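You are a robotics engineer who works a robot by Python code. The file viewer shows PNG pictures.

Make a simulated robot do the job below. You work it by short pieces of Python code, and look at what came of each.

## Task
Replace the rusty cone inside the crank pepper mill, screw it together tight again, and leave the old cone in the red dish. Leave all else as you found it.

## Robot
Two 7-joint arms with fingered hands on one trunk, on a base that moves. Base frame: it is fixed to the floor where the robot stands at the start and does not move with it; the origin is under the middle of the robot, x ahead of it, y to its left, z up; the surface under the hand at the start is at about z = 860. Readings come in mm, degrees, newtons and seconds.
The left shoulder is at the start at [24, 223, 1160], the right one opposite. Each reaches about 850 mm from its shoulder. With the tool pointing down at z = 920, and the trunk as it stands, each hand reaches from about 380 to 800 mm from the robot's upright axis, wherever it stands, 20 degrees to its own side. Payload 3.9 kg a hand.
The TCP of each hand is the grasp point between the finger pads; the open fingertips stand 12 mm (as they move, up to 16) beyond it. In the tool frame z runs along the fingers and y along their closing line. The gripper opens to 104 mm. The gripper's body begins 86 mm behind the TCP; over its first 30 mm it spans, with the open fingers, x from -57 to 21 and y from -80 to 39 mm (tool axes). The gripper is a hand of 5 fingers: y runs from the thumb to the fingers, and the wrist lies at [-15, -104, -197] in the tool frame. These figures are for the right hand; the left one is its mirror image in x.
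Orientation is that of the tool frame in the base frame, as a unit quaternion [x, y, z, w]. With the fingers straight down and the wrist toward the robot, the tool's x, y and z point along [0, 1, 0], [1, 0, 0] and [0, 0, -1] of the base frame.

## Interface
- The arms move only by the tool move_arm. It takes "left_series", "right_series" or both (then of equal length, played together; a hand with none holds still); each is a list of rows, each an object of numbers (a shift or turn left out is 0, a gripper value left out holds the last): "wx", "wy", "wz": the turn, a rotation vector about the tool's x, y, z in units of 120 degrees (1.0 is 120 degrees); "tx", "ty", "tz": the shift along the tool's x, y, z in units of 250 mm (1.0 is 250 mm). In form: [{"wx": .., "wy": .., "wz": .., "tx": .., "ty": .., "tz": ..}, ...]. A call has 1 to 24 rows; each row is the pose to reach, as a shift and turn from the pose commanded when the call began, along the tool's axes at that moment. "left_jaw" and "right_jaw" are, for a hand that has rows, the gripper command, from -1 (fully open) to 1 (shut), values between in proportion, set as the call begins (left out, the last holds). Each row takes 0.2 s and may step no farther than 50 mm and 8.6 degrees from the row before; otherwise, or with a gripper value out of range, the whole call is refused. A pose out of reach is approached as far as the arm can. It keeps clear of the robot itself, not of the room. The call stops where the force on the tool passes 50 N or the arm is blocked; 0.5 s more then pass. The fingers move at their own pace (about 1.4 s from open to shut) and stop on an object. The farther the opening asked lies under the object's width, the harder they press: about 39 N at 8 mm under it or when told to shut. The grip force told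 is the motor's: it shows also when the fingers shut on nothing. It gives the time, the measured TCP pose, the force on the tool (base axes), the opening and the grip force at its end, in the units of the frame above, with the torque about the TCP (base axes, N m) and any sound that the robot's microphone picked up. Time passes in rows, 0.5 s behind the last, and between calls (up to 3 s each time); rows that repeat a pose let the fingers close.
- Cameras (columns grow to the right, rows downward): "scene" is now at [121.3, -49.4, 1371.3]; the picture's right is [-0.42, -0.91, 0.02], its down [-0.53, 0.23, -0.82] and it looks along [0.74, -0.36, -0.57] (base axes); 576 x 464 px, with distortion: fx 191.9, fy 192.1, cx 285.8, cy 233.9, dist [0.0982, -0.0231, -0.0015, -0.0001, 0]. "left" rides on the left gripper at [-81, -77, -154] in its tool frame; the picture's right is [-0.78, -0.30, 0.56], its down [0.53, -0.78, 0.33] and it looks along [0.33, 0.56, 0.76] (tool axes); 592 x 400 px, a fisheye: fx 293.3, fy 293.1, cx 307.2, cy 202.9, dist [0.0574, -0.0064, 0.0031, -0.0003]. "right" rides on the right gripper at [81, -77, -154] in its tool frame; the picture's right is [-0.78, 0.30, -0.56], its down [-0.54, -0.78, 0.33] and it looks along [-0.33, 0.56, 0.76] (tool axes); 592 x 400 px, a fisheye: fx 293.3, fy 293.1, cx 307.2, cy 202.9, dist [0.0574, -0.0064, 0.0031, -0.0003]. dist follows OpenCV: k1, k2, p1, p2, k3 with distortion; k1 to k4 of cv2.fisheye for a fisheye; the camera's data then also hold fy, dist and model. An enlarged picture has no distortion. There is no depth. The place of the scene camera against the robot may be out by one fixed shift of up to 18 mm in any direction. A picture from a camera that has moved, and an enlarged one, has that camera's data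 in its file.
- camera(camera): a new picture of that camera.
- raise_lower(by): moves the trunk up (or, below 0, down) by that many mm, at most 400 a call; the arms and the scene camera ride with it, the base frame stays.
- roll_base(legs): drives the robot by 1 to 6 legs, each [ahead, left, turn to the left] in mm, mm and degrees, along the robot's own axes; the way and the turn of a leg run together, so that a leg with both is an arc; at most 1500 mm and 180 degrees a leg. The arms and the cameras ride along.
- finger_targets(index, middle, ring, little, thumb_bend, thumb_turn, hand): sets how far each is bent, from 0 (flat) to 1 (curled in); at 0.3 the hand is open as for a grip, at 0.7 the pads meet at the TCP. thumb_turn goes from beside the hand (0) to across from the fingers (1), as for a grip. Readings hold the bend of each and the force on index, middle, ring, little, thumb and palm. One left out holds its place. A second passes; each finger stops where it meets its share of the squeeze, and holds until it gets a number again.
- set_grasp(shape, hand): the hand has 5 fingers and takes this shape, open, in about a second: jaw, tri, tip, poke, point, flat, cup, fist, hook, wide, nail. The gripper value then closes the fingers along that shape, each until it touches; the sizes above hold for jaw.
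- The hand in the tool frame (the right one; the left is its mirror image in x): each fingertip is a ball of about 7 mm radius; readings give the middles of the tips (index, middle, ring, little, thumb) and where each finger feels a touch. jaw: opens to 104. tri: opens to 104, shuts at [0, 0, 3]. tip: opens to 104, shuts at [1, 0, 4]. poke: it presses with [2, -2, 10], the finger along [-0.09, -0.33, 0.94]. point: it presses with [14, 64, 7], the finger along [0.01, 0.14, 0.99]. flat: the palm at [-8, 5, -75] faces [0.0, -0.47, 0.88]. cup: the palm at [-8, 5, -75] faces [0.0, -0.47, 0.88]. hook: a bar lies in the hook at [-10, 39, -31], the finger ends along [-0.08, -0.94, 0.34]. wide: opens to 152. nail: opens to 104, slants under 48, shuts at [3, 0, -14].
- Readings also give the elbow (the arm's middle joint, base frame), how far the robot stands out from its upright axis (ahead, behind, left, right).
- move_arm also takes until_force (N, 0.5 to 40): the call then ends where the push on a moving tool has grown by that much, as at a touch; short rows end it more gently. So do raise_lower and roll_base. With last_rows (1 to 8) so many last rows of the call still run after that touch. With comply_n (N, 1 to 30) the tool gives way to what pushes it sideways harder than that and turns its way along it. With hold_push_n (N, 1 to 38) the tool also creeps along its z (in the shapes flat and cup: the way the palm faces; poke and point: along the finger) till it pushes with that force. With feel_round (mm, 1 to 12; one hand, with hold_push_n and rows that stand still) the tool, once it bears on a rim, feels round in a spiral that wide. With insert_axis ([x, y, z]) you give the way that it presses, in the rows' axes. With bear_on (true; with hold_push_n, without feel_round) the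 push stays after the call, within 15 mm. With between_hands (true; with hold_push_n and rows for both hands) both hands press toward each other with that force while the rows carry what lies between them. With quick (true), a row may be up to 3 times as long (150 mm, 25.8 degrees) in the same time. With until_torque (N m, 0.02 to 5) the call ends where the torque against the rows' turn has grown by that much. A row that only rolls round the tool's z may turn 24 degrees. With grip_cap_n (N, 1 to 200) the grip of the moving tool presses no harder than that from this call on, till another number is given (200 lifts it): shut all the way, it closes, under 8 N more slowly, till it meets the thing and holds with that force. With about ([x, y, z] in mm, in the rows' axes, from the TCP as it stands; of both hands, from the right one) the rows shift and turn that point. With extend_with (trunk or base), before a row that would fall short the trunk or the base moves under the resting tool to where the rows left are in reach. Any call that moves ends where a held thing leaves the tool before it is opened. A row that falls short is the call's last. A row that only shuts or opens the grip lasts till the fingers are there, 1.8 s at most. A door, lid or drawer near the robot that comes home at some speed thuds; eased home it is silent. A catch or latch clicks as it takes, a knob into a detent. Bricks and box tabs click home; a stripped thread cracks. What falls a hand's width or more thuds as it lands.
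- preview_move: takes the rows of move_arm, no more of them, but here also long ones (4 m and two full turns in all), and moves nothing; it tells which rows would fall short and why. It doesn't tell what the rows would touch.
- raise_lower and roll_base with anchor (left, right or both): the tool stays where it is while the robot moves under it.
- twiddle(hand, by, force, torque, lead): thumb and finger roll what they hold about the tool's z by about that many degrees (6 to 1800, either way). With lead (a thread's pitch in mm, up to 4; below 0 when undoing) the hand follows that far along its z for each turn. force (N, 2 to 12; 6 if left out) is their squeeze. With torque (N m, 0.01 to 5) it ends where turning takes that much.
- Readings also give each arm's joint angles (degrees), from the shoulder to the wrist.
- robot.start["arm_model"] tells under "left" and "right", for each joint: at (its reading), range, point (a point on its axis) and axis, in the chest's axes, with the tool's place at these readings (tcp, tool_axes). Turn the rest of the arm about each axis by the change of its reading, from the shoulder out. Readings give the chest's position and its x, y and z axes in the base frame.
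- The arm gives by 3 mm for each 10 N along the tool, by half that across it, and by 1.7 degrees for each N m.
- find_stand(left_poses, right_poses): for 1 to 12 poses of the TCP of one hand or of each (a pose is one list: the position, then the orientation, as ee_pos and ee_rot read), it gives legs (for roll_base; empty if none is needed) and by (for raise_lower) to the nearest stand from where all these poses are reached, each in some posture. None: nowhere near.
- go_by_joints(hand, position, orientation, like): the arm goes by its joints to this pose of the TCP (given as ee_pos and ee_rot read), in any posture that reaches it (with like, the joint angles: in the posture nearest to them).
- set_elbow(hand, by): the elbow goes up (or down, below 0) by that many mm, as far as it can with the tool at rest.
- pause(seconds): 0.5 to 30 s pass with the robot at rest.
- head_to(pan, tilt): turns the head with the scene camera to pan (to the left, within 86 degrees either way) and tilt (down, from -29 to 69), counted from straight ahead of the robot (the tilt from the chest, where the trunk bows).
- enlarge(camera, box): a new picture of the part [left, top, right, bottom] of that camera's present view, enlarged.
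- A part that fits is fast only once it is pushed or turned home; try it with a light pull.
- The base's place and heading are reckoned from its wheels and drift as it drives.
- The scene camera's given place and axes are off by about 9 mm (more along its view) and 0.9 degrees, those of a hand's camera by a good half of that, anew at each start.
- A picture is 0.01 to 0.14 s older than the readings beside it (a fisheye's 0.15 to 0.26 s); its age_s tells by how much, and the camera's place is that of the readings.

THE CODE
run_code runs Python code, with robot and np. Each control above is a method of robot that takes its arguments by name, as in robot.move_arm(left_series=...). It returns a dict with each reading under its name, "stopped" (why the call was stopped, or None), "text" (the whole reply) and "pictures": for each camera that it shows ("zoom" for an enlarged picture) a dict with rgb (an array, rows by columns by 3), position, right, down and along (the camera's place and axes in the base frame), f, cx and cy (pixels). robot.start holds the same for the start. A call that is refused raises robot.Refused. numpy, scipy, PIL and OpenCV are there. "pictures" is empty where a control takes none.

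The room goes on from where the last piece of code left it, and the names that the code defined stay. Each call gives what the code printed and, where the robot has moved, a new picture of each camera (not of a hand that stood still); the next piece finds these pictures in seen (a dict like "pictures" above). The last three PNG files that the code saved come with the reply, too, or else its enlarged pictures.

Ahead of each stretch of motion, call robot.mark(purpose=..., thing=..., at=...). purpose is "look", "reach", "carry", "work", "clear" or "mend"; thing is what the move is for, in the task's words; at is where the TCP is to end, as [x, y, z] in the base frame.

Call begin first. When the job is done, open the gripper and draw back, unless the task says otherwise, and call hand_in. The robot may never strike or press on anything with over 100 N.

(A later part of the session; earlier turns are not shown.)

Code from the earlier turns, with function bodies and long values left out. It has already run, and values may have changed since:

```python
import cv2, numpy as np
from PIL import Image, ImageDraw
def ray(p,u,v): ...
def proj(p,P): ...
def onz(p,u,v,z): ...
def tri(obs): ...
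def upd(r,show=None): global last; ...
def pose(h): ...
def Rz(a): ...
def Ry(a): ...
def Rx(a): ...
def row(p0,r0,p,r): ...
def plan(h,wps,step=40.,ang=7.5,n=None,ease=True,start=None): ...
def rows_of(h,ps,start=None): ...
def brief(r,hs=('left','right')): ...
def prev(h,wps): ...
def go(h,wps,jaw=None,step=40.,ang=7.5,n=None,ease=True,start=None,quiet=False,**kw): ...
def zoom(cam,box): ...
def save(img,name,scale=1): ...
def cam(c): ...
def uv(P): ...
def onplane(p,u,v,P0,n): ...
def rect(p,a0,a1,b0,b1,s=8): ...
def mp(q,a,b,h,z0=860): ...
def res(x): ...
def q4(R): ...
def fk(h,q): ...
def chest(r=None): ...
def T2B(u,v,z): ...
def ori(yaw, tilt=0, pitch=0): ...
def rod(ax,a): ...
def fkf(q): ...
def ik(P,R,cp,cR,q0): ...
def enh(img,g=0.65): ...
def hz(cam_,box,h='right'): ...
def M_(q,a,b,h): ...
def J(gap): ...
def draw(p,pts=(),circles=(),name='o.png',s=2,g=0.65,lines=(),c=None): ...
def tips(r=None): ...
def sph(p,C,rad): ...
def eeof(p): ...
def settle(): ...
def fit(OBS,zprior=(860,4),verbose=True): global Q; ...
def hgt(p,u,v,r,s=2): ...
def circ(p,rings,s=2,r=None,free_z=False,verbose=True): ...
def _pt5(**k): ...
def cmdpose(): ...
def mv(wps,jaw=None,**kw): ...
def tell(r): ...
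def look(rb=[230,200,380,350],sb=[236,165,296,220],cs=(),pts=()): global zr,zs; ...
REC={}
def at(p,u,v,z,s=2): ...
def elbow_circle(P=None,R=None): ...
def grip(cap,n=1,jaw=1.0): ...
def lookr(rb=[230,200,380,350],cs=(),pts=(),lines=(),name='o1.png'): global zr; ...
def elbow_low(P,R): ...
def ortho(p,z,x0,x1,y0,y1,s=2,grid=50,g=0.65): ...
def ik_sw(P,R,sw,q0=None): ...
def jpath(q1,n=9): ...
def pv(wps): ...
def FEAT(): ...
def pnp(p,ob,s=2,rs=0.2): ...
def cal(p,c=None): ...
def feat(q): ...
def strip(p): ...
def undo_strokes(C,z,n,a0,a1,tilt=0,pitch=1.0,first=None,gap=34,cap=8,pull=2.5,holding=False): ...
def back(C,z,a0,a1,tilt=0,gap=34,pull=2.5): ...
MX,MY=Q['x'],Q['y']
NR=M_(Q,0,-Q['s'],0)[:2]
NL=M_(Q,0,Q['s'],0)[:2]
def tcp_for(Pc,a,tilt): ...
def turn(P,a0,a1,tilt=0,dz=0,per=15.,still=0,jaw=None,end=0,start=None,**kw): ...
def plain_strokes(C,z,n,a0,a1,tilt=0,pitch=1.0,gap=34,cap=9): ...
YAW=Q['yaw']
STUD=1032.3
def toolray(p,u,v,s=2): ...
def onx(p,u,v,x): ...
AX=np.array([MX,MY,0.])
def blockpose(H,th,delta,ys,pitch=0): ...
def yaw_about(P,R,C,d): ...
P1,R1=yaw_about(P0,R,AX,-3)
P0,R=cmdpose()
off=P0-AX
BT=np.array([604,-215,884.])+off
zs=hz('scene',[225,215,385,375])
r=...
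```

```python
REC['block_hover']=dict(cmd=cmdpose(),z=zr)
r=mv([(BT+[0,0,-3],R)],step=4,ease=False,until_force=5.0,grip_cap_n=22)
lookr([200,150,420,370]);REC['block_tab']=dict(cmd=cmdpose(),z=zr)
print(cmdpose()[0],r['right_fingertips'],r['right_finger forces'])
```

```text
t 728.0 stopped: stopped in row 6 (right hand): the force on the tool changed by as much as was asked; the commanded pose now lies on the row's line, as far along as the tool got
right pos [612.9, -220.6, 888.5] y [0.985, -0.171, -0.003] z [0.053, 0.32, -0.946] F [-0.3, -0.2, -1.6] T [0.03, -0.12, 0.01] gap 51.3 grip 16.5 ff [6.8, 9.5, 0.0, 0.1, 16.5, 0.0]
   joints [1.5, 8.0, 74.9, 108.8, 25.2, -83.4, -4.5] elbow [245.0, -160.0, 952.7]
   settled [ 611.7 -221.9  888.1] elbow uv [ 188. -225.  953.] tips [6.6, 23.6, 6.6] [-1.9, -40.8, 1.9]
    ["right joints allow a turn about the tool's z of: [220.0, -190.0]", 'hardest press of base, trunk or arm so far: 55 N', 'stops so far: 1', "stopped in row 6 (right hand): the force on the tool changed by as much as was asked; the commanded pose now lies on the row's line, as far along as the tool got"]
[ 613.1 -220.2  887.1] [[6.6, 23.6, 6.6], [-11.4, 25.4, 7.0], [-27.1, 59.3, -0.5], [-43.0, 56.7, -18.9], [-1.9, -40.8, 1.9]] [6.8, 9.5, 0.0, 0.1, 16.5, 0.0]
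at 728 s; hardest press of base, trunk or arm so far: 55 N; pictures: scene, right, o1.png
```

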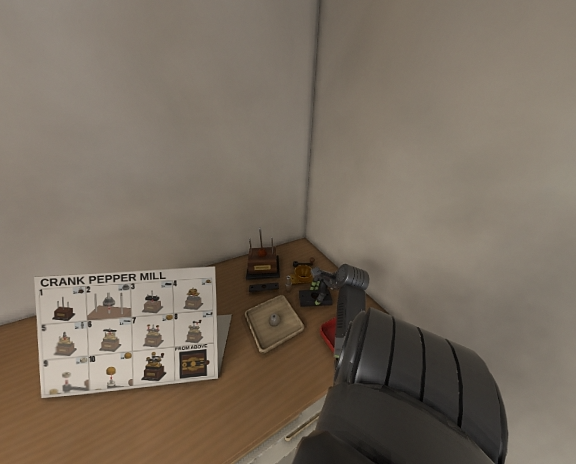

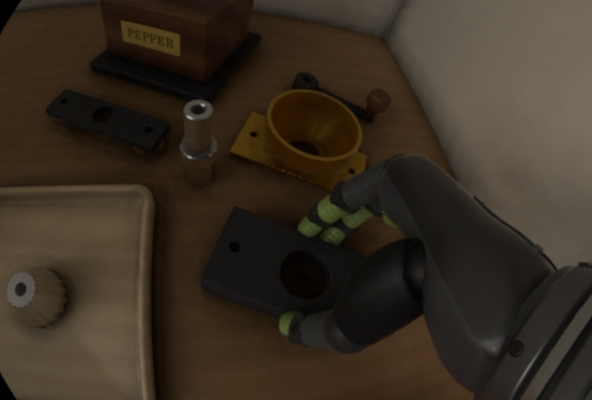

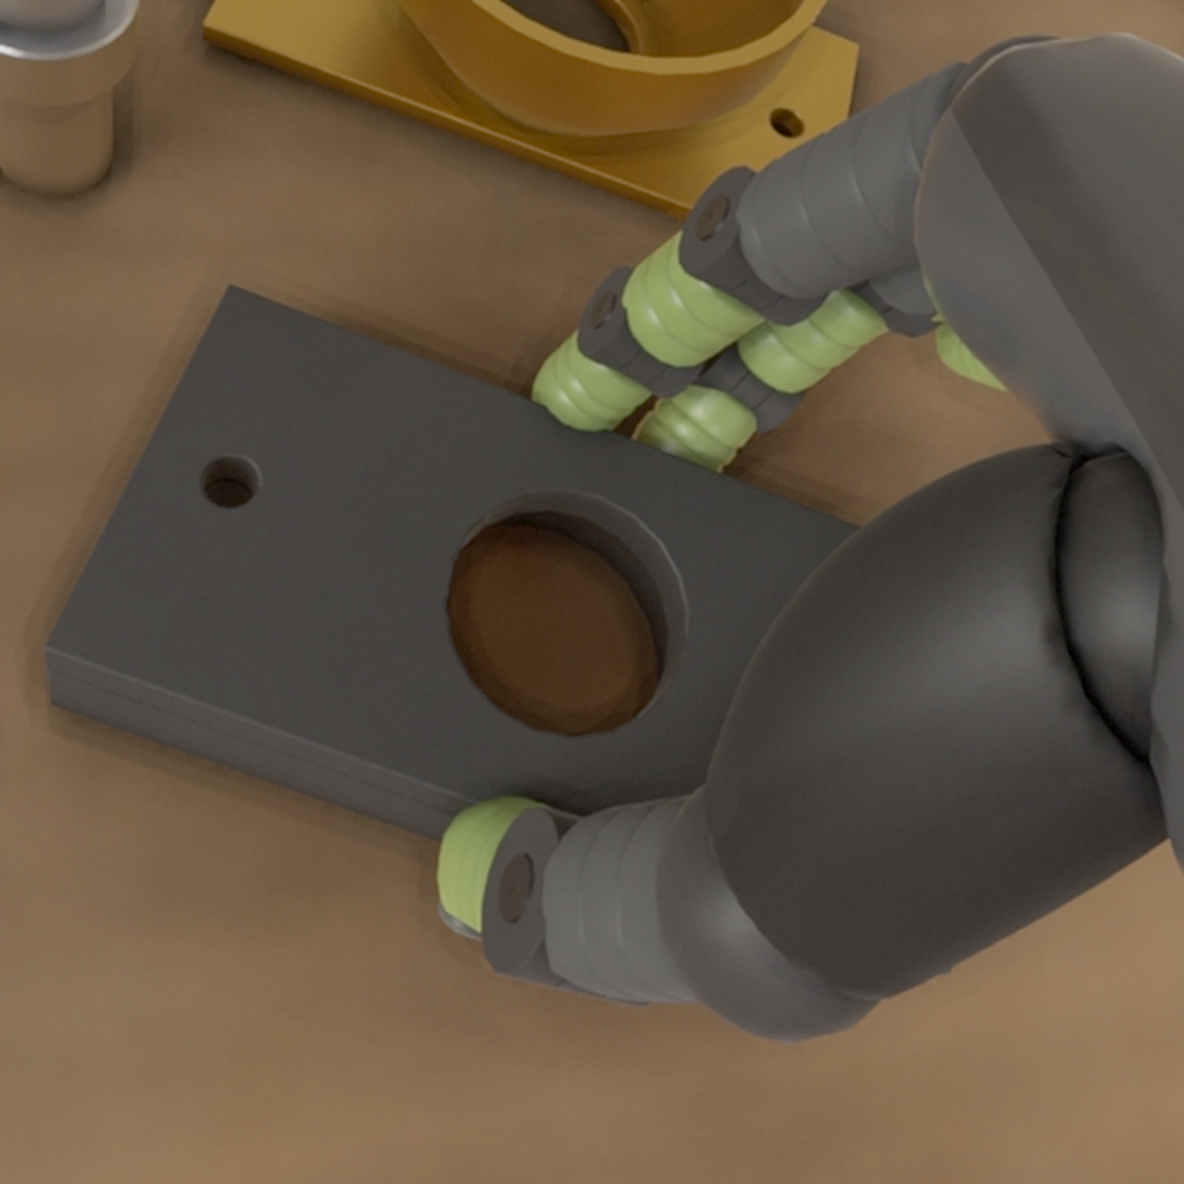

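```python
robot.mark(purpose='clear',thing='ring block of the pepper mill',at=[613.,-220.,950.])
r=tell(robot.finger_targets(hand='right',index=0.42,middle=0.3,thumb_bend=0.3))
print(r['right_fingertips'],r['right_bend'],r['right_finger forces'])
lookr([200,150,420,370],name='o3.png');REC['block_open']=dict(cmd=cmdpose(),z=zr)
zs=hz('scene',[248,240,278,268]);draw(zs,name='o1.png',g=0.7)
zc=hz('right',[0,245,100,345]);draw(zc,name='o2.png')
```

```text
t 729.8 stopped: None
right pos [612.9, -220.2, 886.4] y [0.985, -0.172, -0.003] z [0.053, 0.323, -0.945] F [0.1, 0.1, -0.3] T [0.01, -0.03, 0.02] gap 88.3 grip 0.0 ff [0.0, 0.0, 0.0, 0.0, 0.1, 0.0]
   joints [1.6, 8.1, 74.7, 108.3, 25.1, -83.3, -4.5] elbow [244.1, -161.2, 952.6]
   settled [ 613.3 -220.3  887.3] tips [5.8, 43.8, 3.8] [-7.4, -57.3, 0.5]
    ['hardest press of base, trunk or arm so far: 55 N', 'stops so far: 1']
[[5.8, 43.8, 3.8], [-10.8, 59.0, 3.6], [-27.1, 59.3, -0.5], [-43.0, 56.7, -18.9], [-7.4, -57.3, 0.5]] [0.42, 0.3, 0.31, 0.3, 0.34, 0.99] [0.0, 0.0, 0.0, 0.0, 0.1, 0.0]
at 730 s; hardest press of base, trunk or arm so far: 55 N; pictures: scene, right, o3.png, o1.png, o2.png
```

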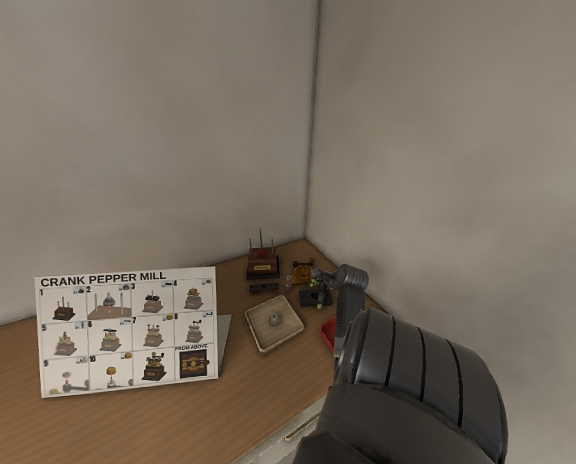

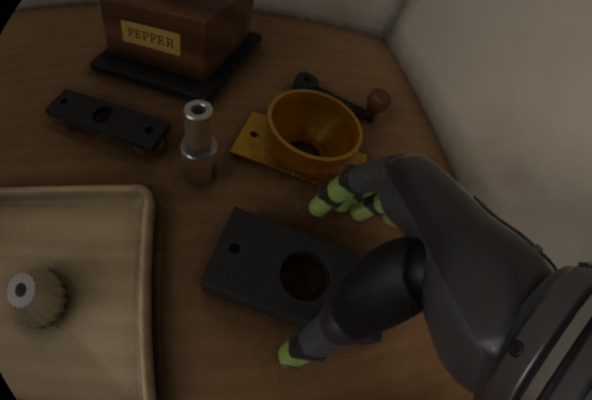

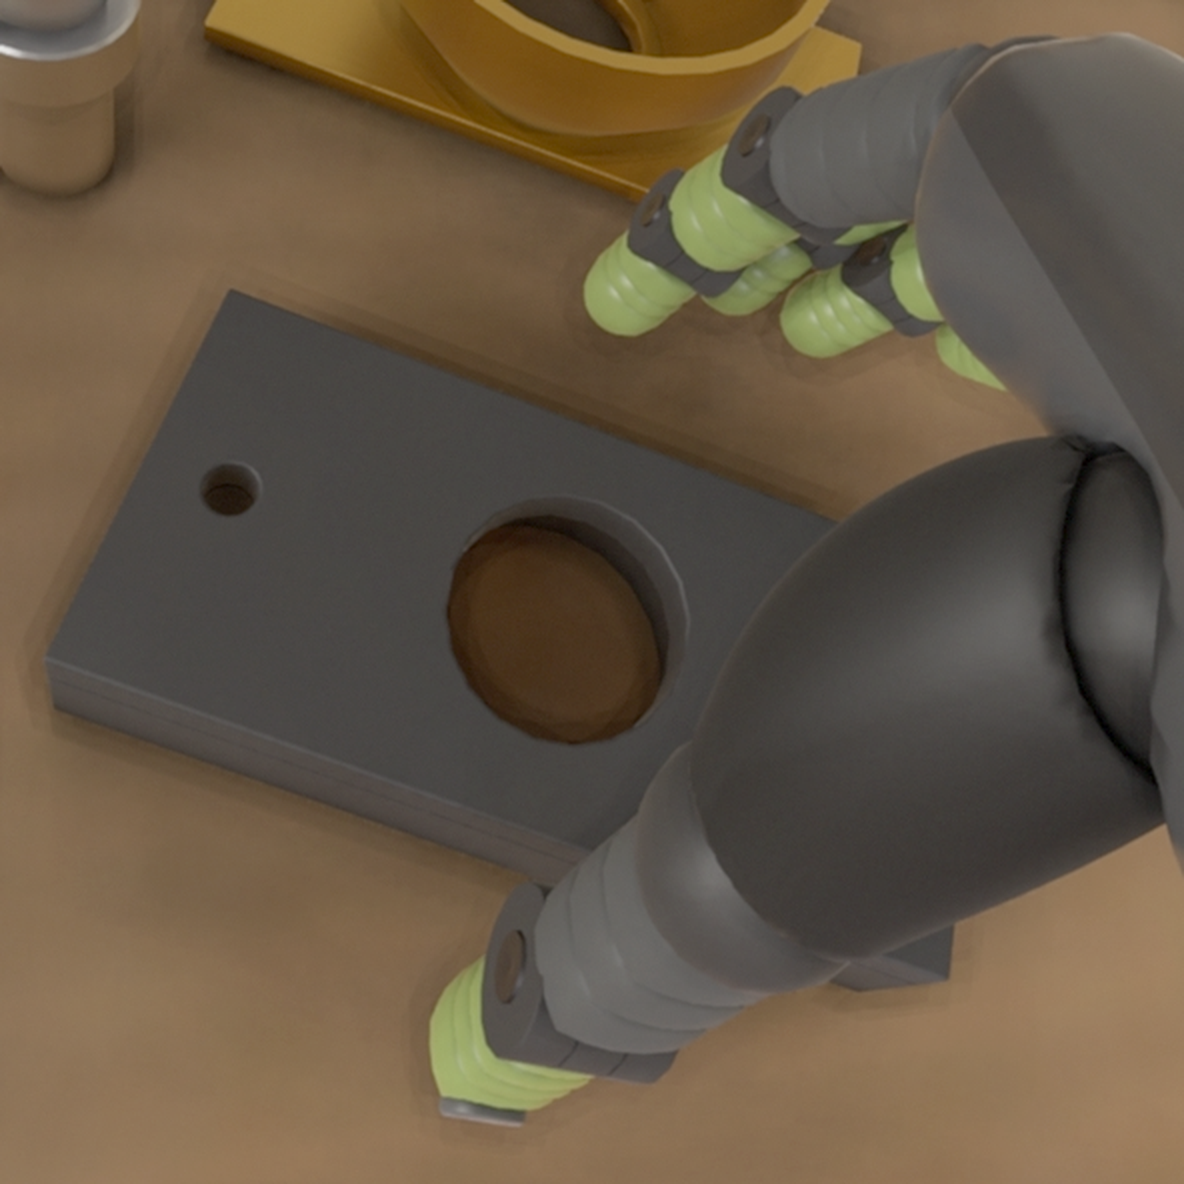

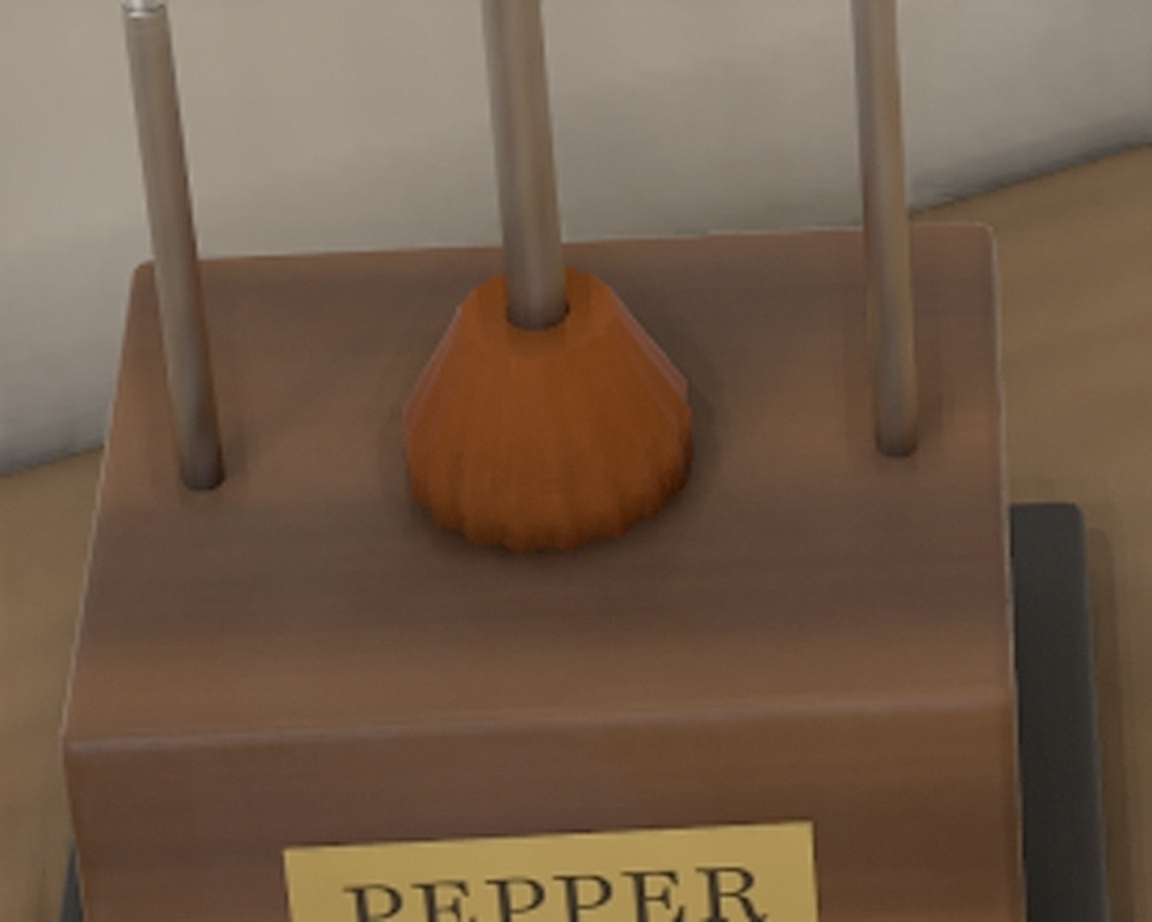

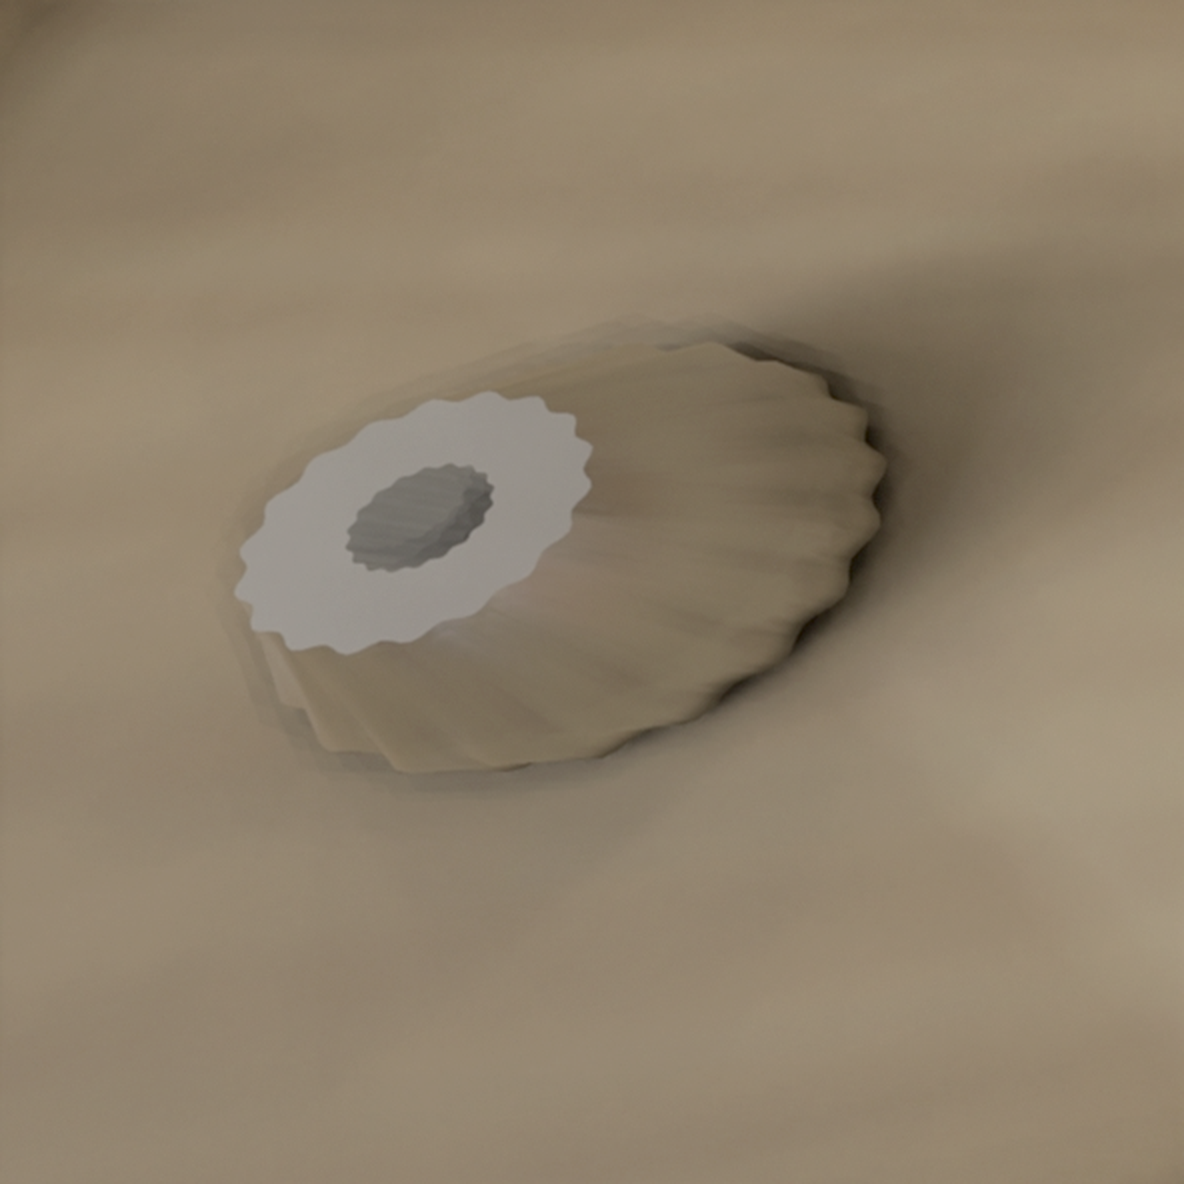

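```python
def conepose(C,zball,yaw,th,ys=-12,xs=0.5):
    R=ori(yaw,th);return np.array([C[0],C[1],zball])-R.apply([xs,ys,3.5]),R
for psi,th,ys in [(25,20,-12),(22,20,-14),(28,20,-12),(25,19,-14),(20,21,-15)]:
    P,R=conepose(AX,949.8,YAW+psi,th,ys);T=lambda X:R.inv().apply(np.array(X)-P)
    s=T([*NR[:2],STUD]);sl=T([*NL[:2],STUD]);r0=T([MX,MY,1000]);r1=T([MX,MY,1082])
    n=np.array([0,-.47,.88]);cl=(s-[-8,5,-75])@n-3*0.6
    t=(-(r0-[-8,5,-75])@n)/((r1-r0)@n);X=r0+t*(r1-r0)
    print((psi,th,ys),np.round(P,1),'stud',np.round(s,1),'clear',round(cl,1),'rod at palm plane',np.round(X,1),'left',np.round(sl))
P,R=conepose(AX,949.8,YAW+24,20,-14);pv([(P+[0,0,160],R),(P,R)])
for yw in (-10,5,17,30):
    Pd,Rd=conepose([448,-270],874,yw,20,-14);print(yw,elbow_low(Pd,Rd),'wrist',uv(Pd+Rd.apply([-15,-104,-197])));pv([(Pd+[0,0,100],Rd),(Pd,Rd)])
print(uv(np.array([448,-270,870.])))
```

```text
(25, 20, -12) [843.3 -35.7 952.9] stud [-12.1 -32.3 -88.9] clear 3.5 rod at palm plane [ 32.4 -12.  -84.1] left [ 70.   8. -59.]
(22, 20, -14) [845.3 -35.8 952.9] stud [-13.1 -32.  -89.2] clear 3.1 rod at palm plane [ 32.8 -14.  -85.1] left [ 70.   4. -59.]
(28, 20, -12) [843.2 -35.1 952.9] stud [-11.1 -34.5 -88.5] clear 4.9 rod at palm plane [ 32.4 -12.  -84.1] left [ 68.  11. -60.]
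(25, 19, -14) [845.2 -35.1 952.9] stud [-13.7 -34.3 -88.7] clear 4.6 rod at palm plane [ 31.  -14.  -85.1] left [ 68.   6. -60.]
(20, 21, -15) [846.4 -36.2 952.9] stud [-12.  -31.4 -89.7] clear 2.4 rod at palm plane [ 34.7 -15.  -85.7] left [ 72.   1. -57.]
every row is in reach
-10 ('L', 339, 'lowest', array([ 172. , -113.5,  945.8]), array([ 131., -159.,  946.]), 'min v', -502) wrist [ 232. -422. 1057.]
every row is in reach
5 ('L', 364, 'lowest', array([ 191.8, -138.8,  945.2]), array([ 143., -189.,  945.]), 'min v', -502) wrist [ 244. -452. 1057.]
every row is in reach
17 ('L', 384, 'lowest', array([ 207.2, -157.3,  946.9]), array([ 152., -211.,  947.]), 'min v', -503) wrist [ 259. -472. 1057.]
every row is in reach
30 ('L', 405, 'lowest', array([ 223.9, -174.2,  950.3]), array([ 163., -232.,  950.]), 'min v', -504) wrist [ 280. -490. 1057.]
every row is in reach
[ 349. -389.  870.]
at 730 s; hardest press of base, trunk or arm so far: 55 N; pictures: scene
```

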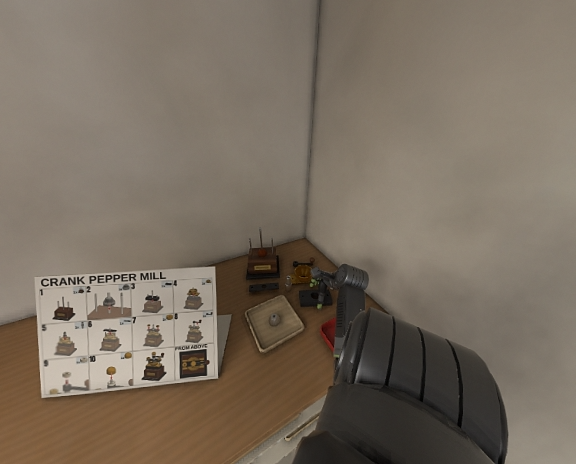

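```python
P0,R=cmdpose()
PC,RC=conepose(AX,949.8,YAW+22,19.5,-15);print(PC)
robot.mark(purpose='reach',thing='rusty cone',at=list(map(float,PC)))
r=mv([(P0+[0,0,70],R),(np.array([740,-130,1075.]),ori(5,19)),(PC+[-18,-14,165],RC),(PC+[0,0,155],RC)],step=36)
r=tell(robot.set_grasp(shape='tip',hand='right'));print(r['right_fingertips'],r['right_bend'])
r=tell(robot.finger_targets(hand='right',index=0.58,thumb_bend=0.37));print(r['right_fingertips'],r['right_bend'])
look(rb=[200,150,420,370],sb=[225,185,305,290])
```

```text
[846.3 -35.6 952.9]
t 733.0 stopped: None
right pos [845.0, -34.9, 1109.9] y [0.965, 0.263, -0.0] z [-0.088, 0.323, -0.942] F [0.0, -0.1, -0.1] T [0.0, 0.0, 0.0] gap 88.4 grip 0.0 ff [0.0, 0.0, 0.1, 0.0, 0.0, 0.1]
   joints [54.5, 45.3, 25.3, 54.4, 26.4, -86.5, -2.8] elbow [490.1, -139.0, 1160.1]
   settled [ 846.2  -34.  1109.5] elbow uv [ 428. -276. 1160.] tips [5.8, 43.8, 3.8] [-8.0, -59.3, 1.1]
    ["right joints allow a turn about the tool's z of: [70.0, -40.0]", 'hardest press of base, trunk or arm so far: 55 N', 'stops so far: 1']
t 733.9 stopped: None
right pos [845.1, -34.4, 1109.7] y [0.965, 0.263, -0.0] z [-0.088, 0.323, -0.942] F [0.2, -0.2, 0.4] T [0.0, -0.01, 0.02] gap 92.1 grip 0.1 ff [0.1, 0.0, 0.0, 0.1, 0.0, 0.0]
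   joints [54.4, 45.2, 25.3, 54.5, 26.4, -86.5, -2.7] elbow [491.0, -138.3, 1159.0]
   settled [ 846.4  -33.6 1109. ] tips [0.0, 57.9, 2.1] [-0.1, -58.7, 1.9]
    ['hardest press of base, trunk or arm so far: 55 N', 'stops so far: 1']
[[0.0, 57.9, 2.1], [-8.9, -3.6, -42.7], [-24.4, -6.5, -53.8], [-36.0, -9.6, -55.0], [-0.1, -58.7, 1.9]] [0.31, 0.9, 0.94, 0.92, 0.34, 0.98]
t 736.1 stopped: None
right pos [844.8, -34.8, 1109.9] y [0.965, 0.263, -0.0] z [-0.088, 0.323, -0.942] F [0.3, -0.1, 0.0] T [-0.02, -0.01, -0.02] gap 61.0 grip 0.0 ff [0.0, 0.1, 0.0, 0.1, 0.0, 0.0]
   joints [54.3, 45.3, 25.4, 54.6, 26.4, -86.6, -2.7] elbow [491.0, -138.3, 1159.0]
   settled [ 846.   -33.9 1109.3] tips [7.4, 24.7, 5.3] [1.9, -50.8, 4.1]
    ['hardest press of base, trunk or arm so far: 55 N', 'stops so far: 1']
[[7.4, 24.7, 5.3], [-8.9, -3.8, -47.2], [-25.4, -7.1, -54.5], [-35.8, -8.8, -59.0], [1.9, -50.8, 4.1]] [0.56, 0.93, 0.95, 0.95, 0.38, 0.98]
at 736 s; hardest press of base, trunk or arm so far: 55 N; pictures: scene, right, o1.png, o2.png
```

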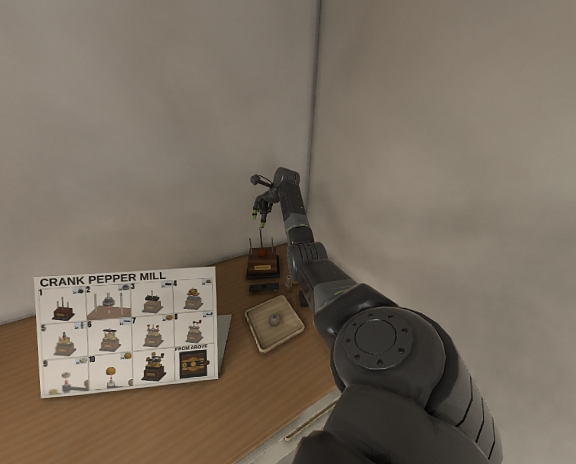

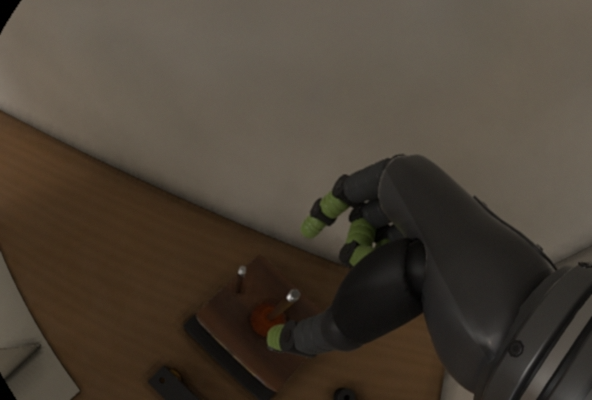

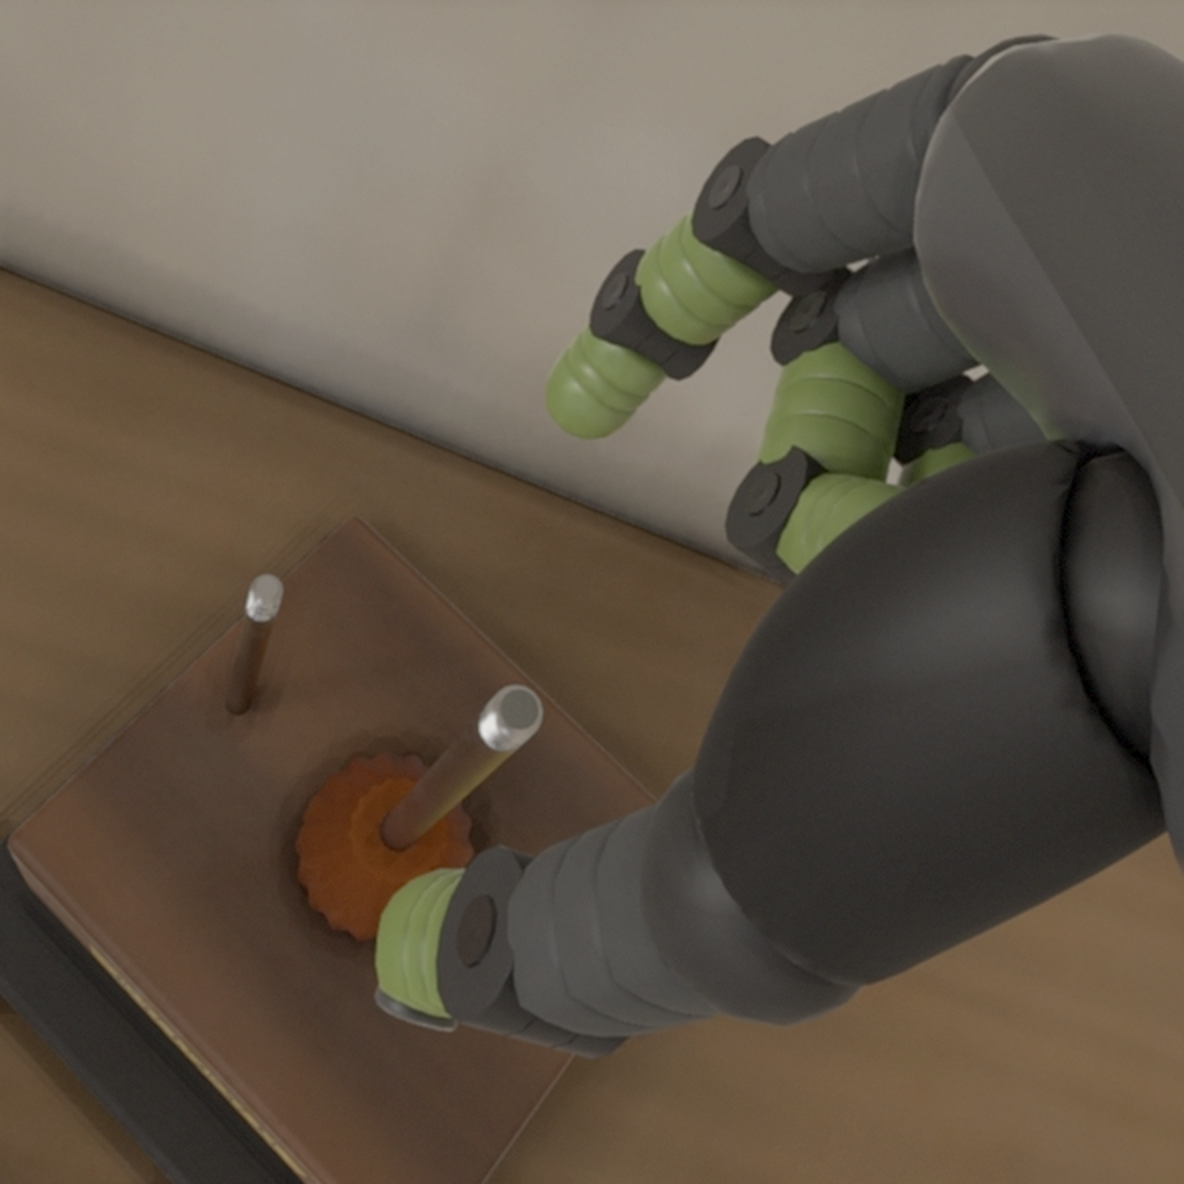

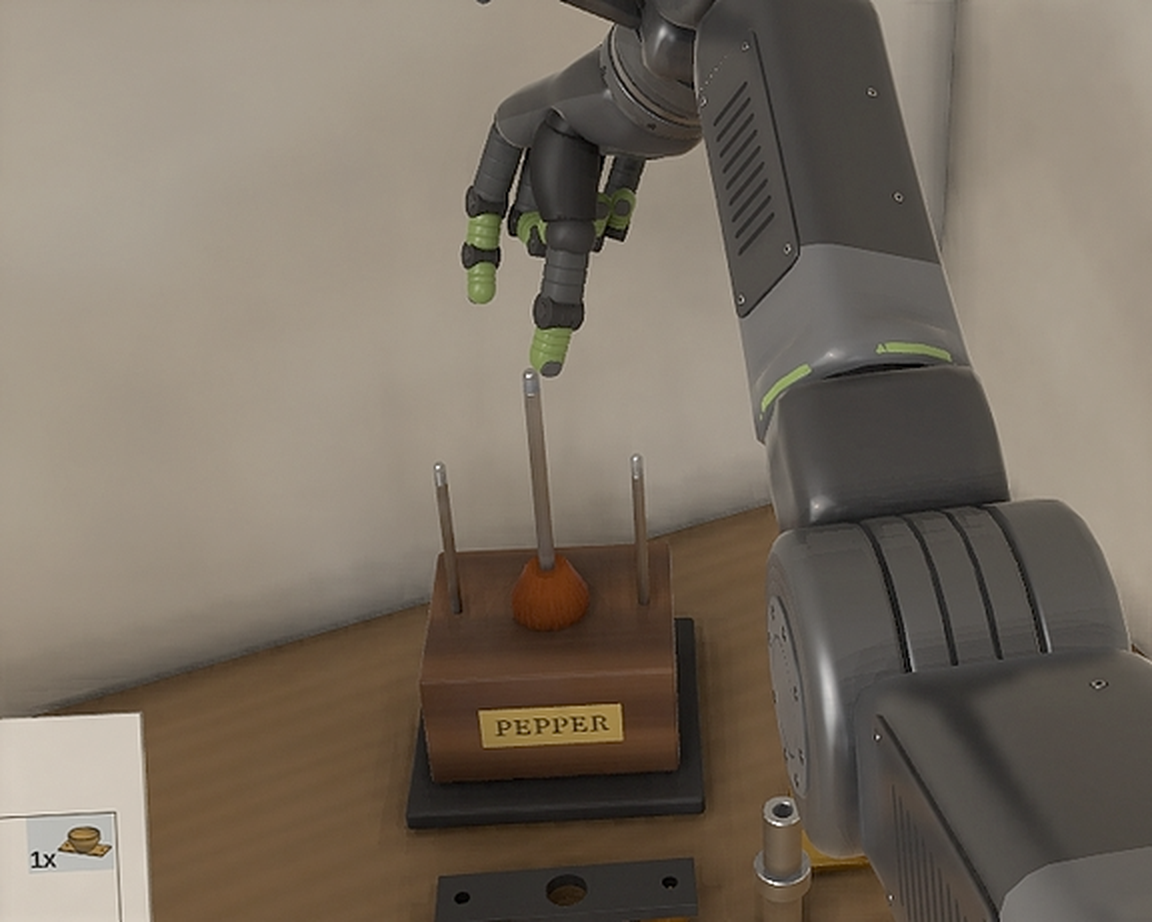

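```python
PC,RC=conepose(AX,949.8,YAW+22,19.5,-15,xs=2.5)
r=mv([(PC+[0,0,25],RC)],step=16,until_force=3,grip_cap_n=8)
print(r['right_fingertips'],r['right_bend'],r['right_finger forces'])
look(rb=[200,150,420,370],sb=[235,205,295,280])
```

```text
t 741.8 stopped: None
right pos [847.3, -38.4, 976.4] y [0.965, 0.263, -0.0] z [-0.088, 0.323, -0.942] F [0.0, -0.3, 0.0] T [0.02, 0.01, 0.05] gap 60.1 grip 0.0 ff [0.1, 0.0, 0.0, 0.0, 0.0, 0.0]
   joints [41.9, 41.1, 31.6, 48.3, 29.7, -71.5, -9.3] elbow [465.9, -140.9, 1106.7]
   settled [848.  -36.5 976.8] elbow uv [ 404. -271. 1107.] tips [6.1, 22.4, 3.2] [1.9, -50.8, 4.1]
    ["right joints allow a turn about the tool's z of: [70.0, -30.0]", 'hardest press of base, trunk or arm so far: 55 N', 'stops so far: 1']
[[6.1, 22.4, 3.2], [-8.9, -3.8, -47.2], [-25.4, -7.1, -54.5], [-35.8, -8.8, -59.0], [1.9, -50.8, 4.1]] [0.58, 0.93, 0.95, 0.95, 0.38, 0.98] [0.1, 0.0, 0.0, 0.0, 0.0, 0.0]
at 742 s; hardest press of base, trunk or arm so far: 55 N; pictures: scene, right, o1.png, o2.png
```

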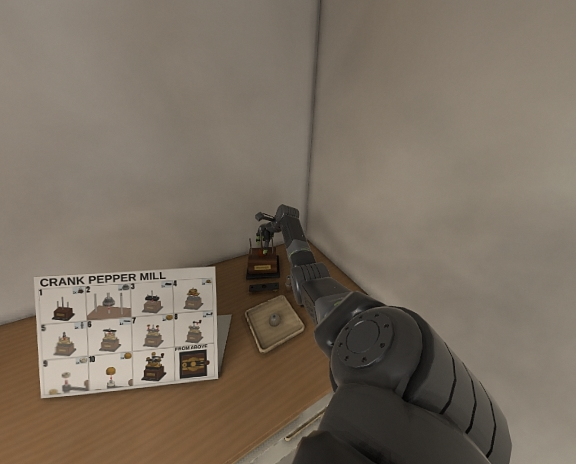

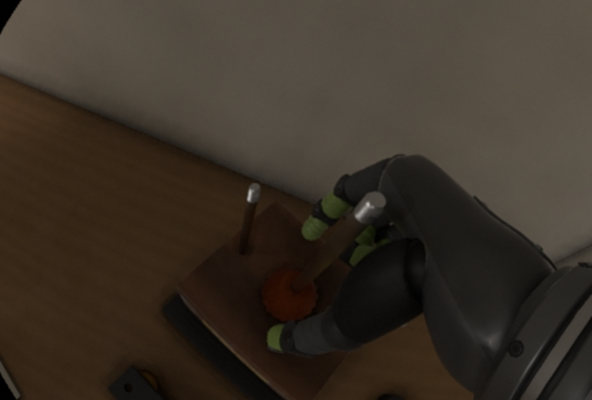

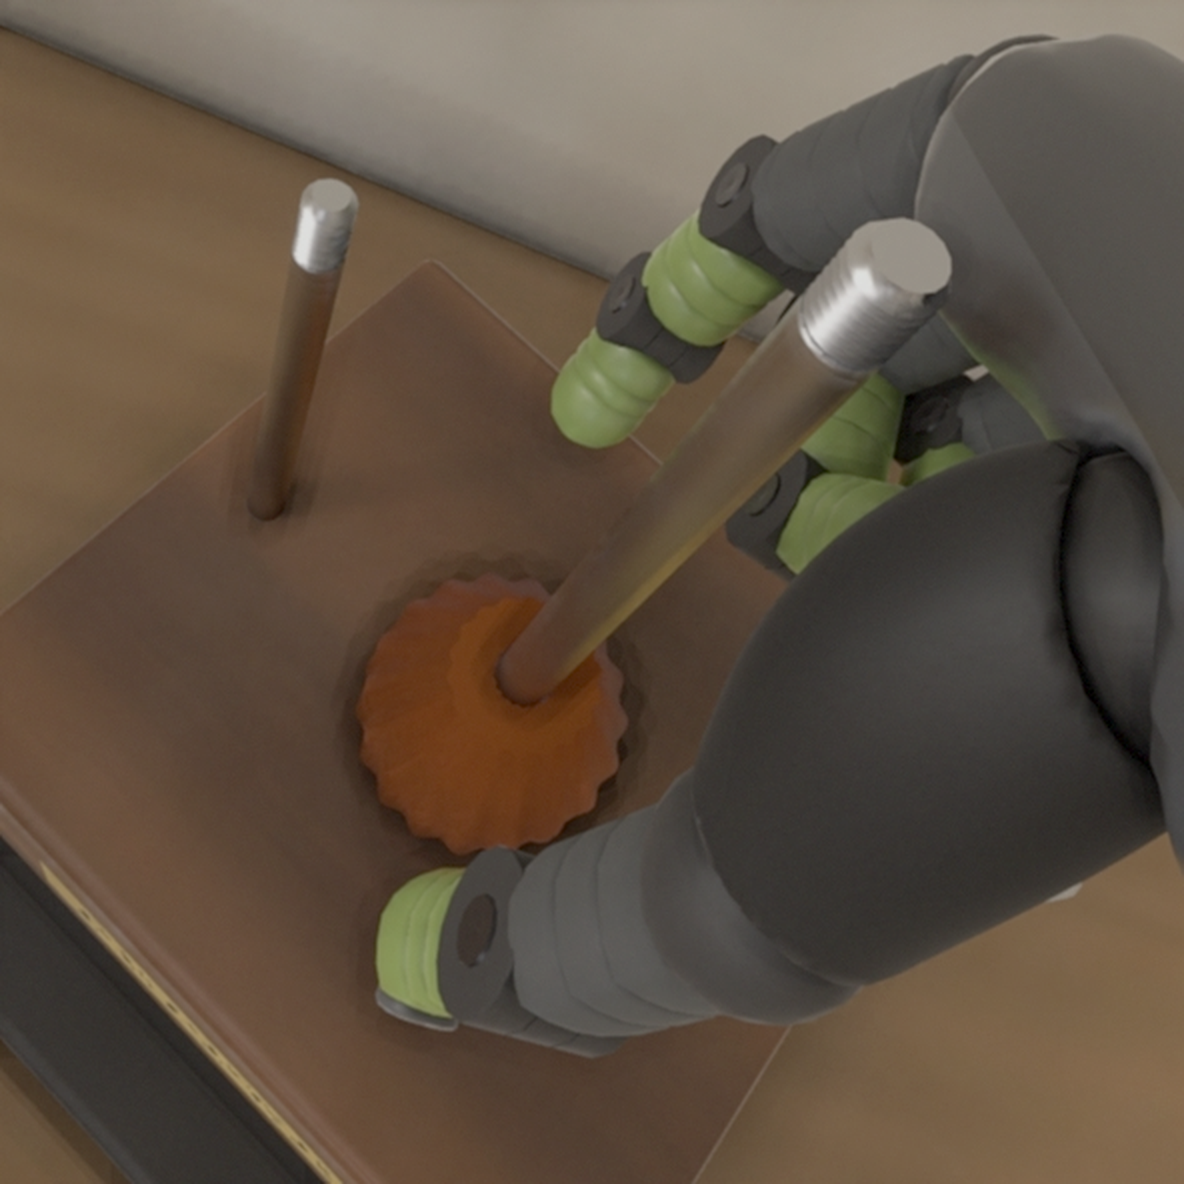

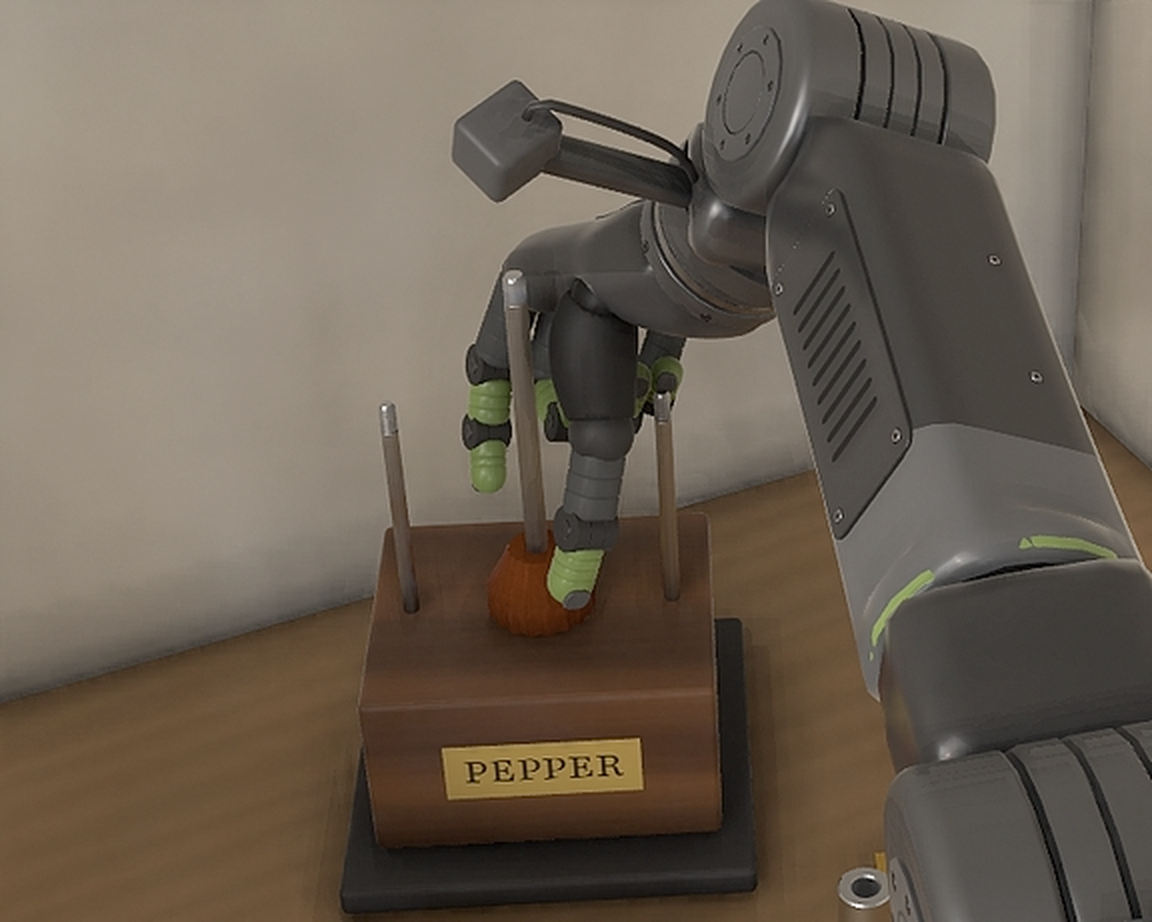

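```python
PC,RC=conepose(AX,949.6,YAW+22,19.5,-15,xs=3.3);print(PC)
r=mv([(PC,RC)],step=4,ease=False,until_force=2,grip_cap_n=8)
print(r['right_fingertips'],r['right_bend'],r['right_finger forces'],r.get('right_touch'))
look(rb=[200,150,420,370],sb=[235,205,295,280]);print(tips())
```

```text
[847.  -38.1 951.8]
t 743.6 stopped: None
right pos [846.7, -37.9, 951.0] y [0.965, 0.263, -0.001] z [-0.09, 0.324, -0.942] F [0.2, 0.1, -0.6] T [-0.01, -0.03, 0.02] gap 60.1 grip 0.1 ff [0.0, 0.0, 0.0, 0.0, 0.0, 0.1]
   joints [40.8, 40.5, 32.2, 45.2, 30.4, -68.0, -11.4] elbow [466.5, -142.2, 1100.1]
   settled [848.  -37.5 951.5] elbow uv [ 405. -272. 1100.] tips [6.1, 22.4, 3.2] [1.9, -50.8, 4.1]
    ["right joints allow a turn about the tool's z of: [70.0, -20.0]", 'hardest press of base, trunk or arm so far: 55 N', 'stops so far: 1']
[[6.1, 22.4, 3.2], [-8.9, -3.8, -47.2], [-25.4, -7.1, -54.5], [-35.8, -8.8, -59.0], [1.9, -50.8, 4.1]] [0.58, 0.93, 0.95, 0.95, 0.38, 0.98] [0.0, 0.0, 0.0, 0.0, 0.0, 0.1] None
[[867.8 -25.  950.5]
 [850.7 -61.8 993. ]
 [852.3 -80.1 994.4]
 [853.7 -91.4 995.2]
 [798.2 -48.  948.3]]
at 744 s; hardest press of base, trunk or arm so far: 55 N; pictures: scene, right, o1.png, o2.png
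```

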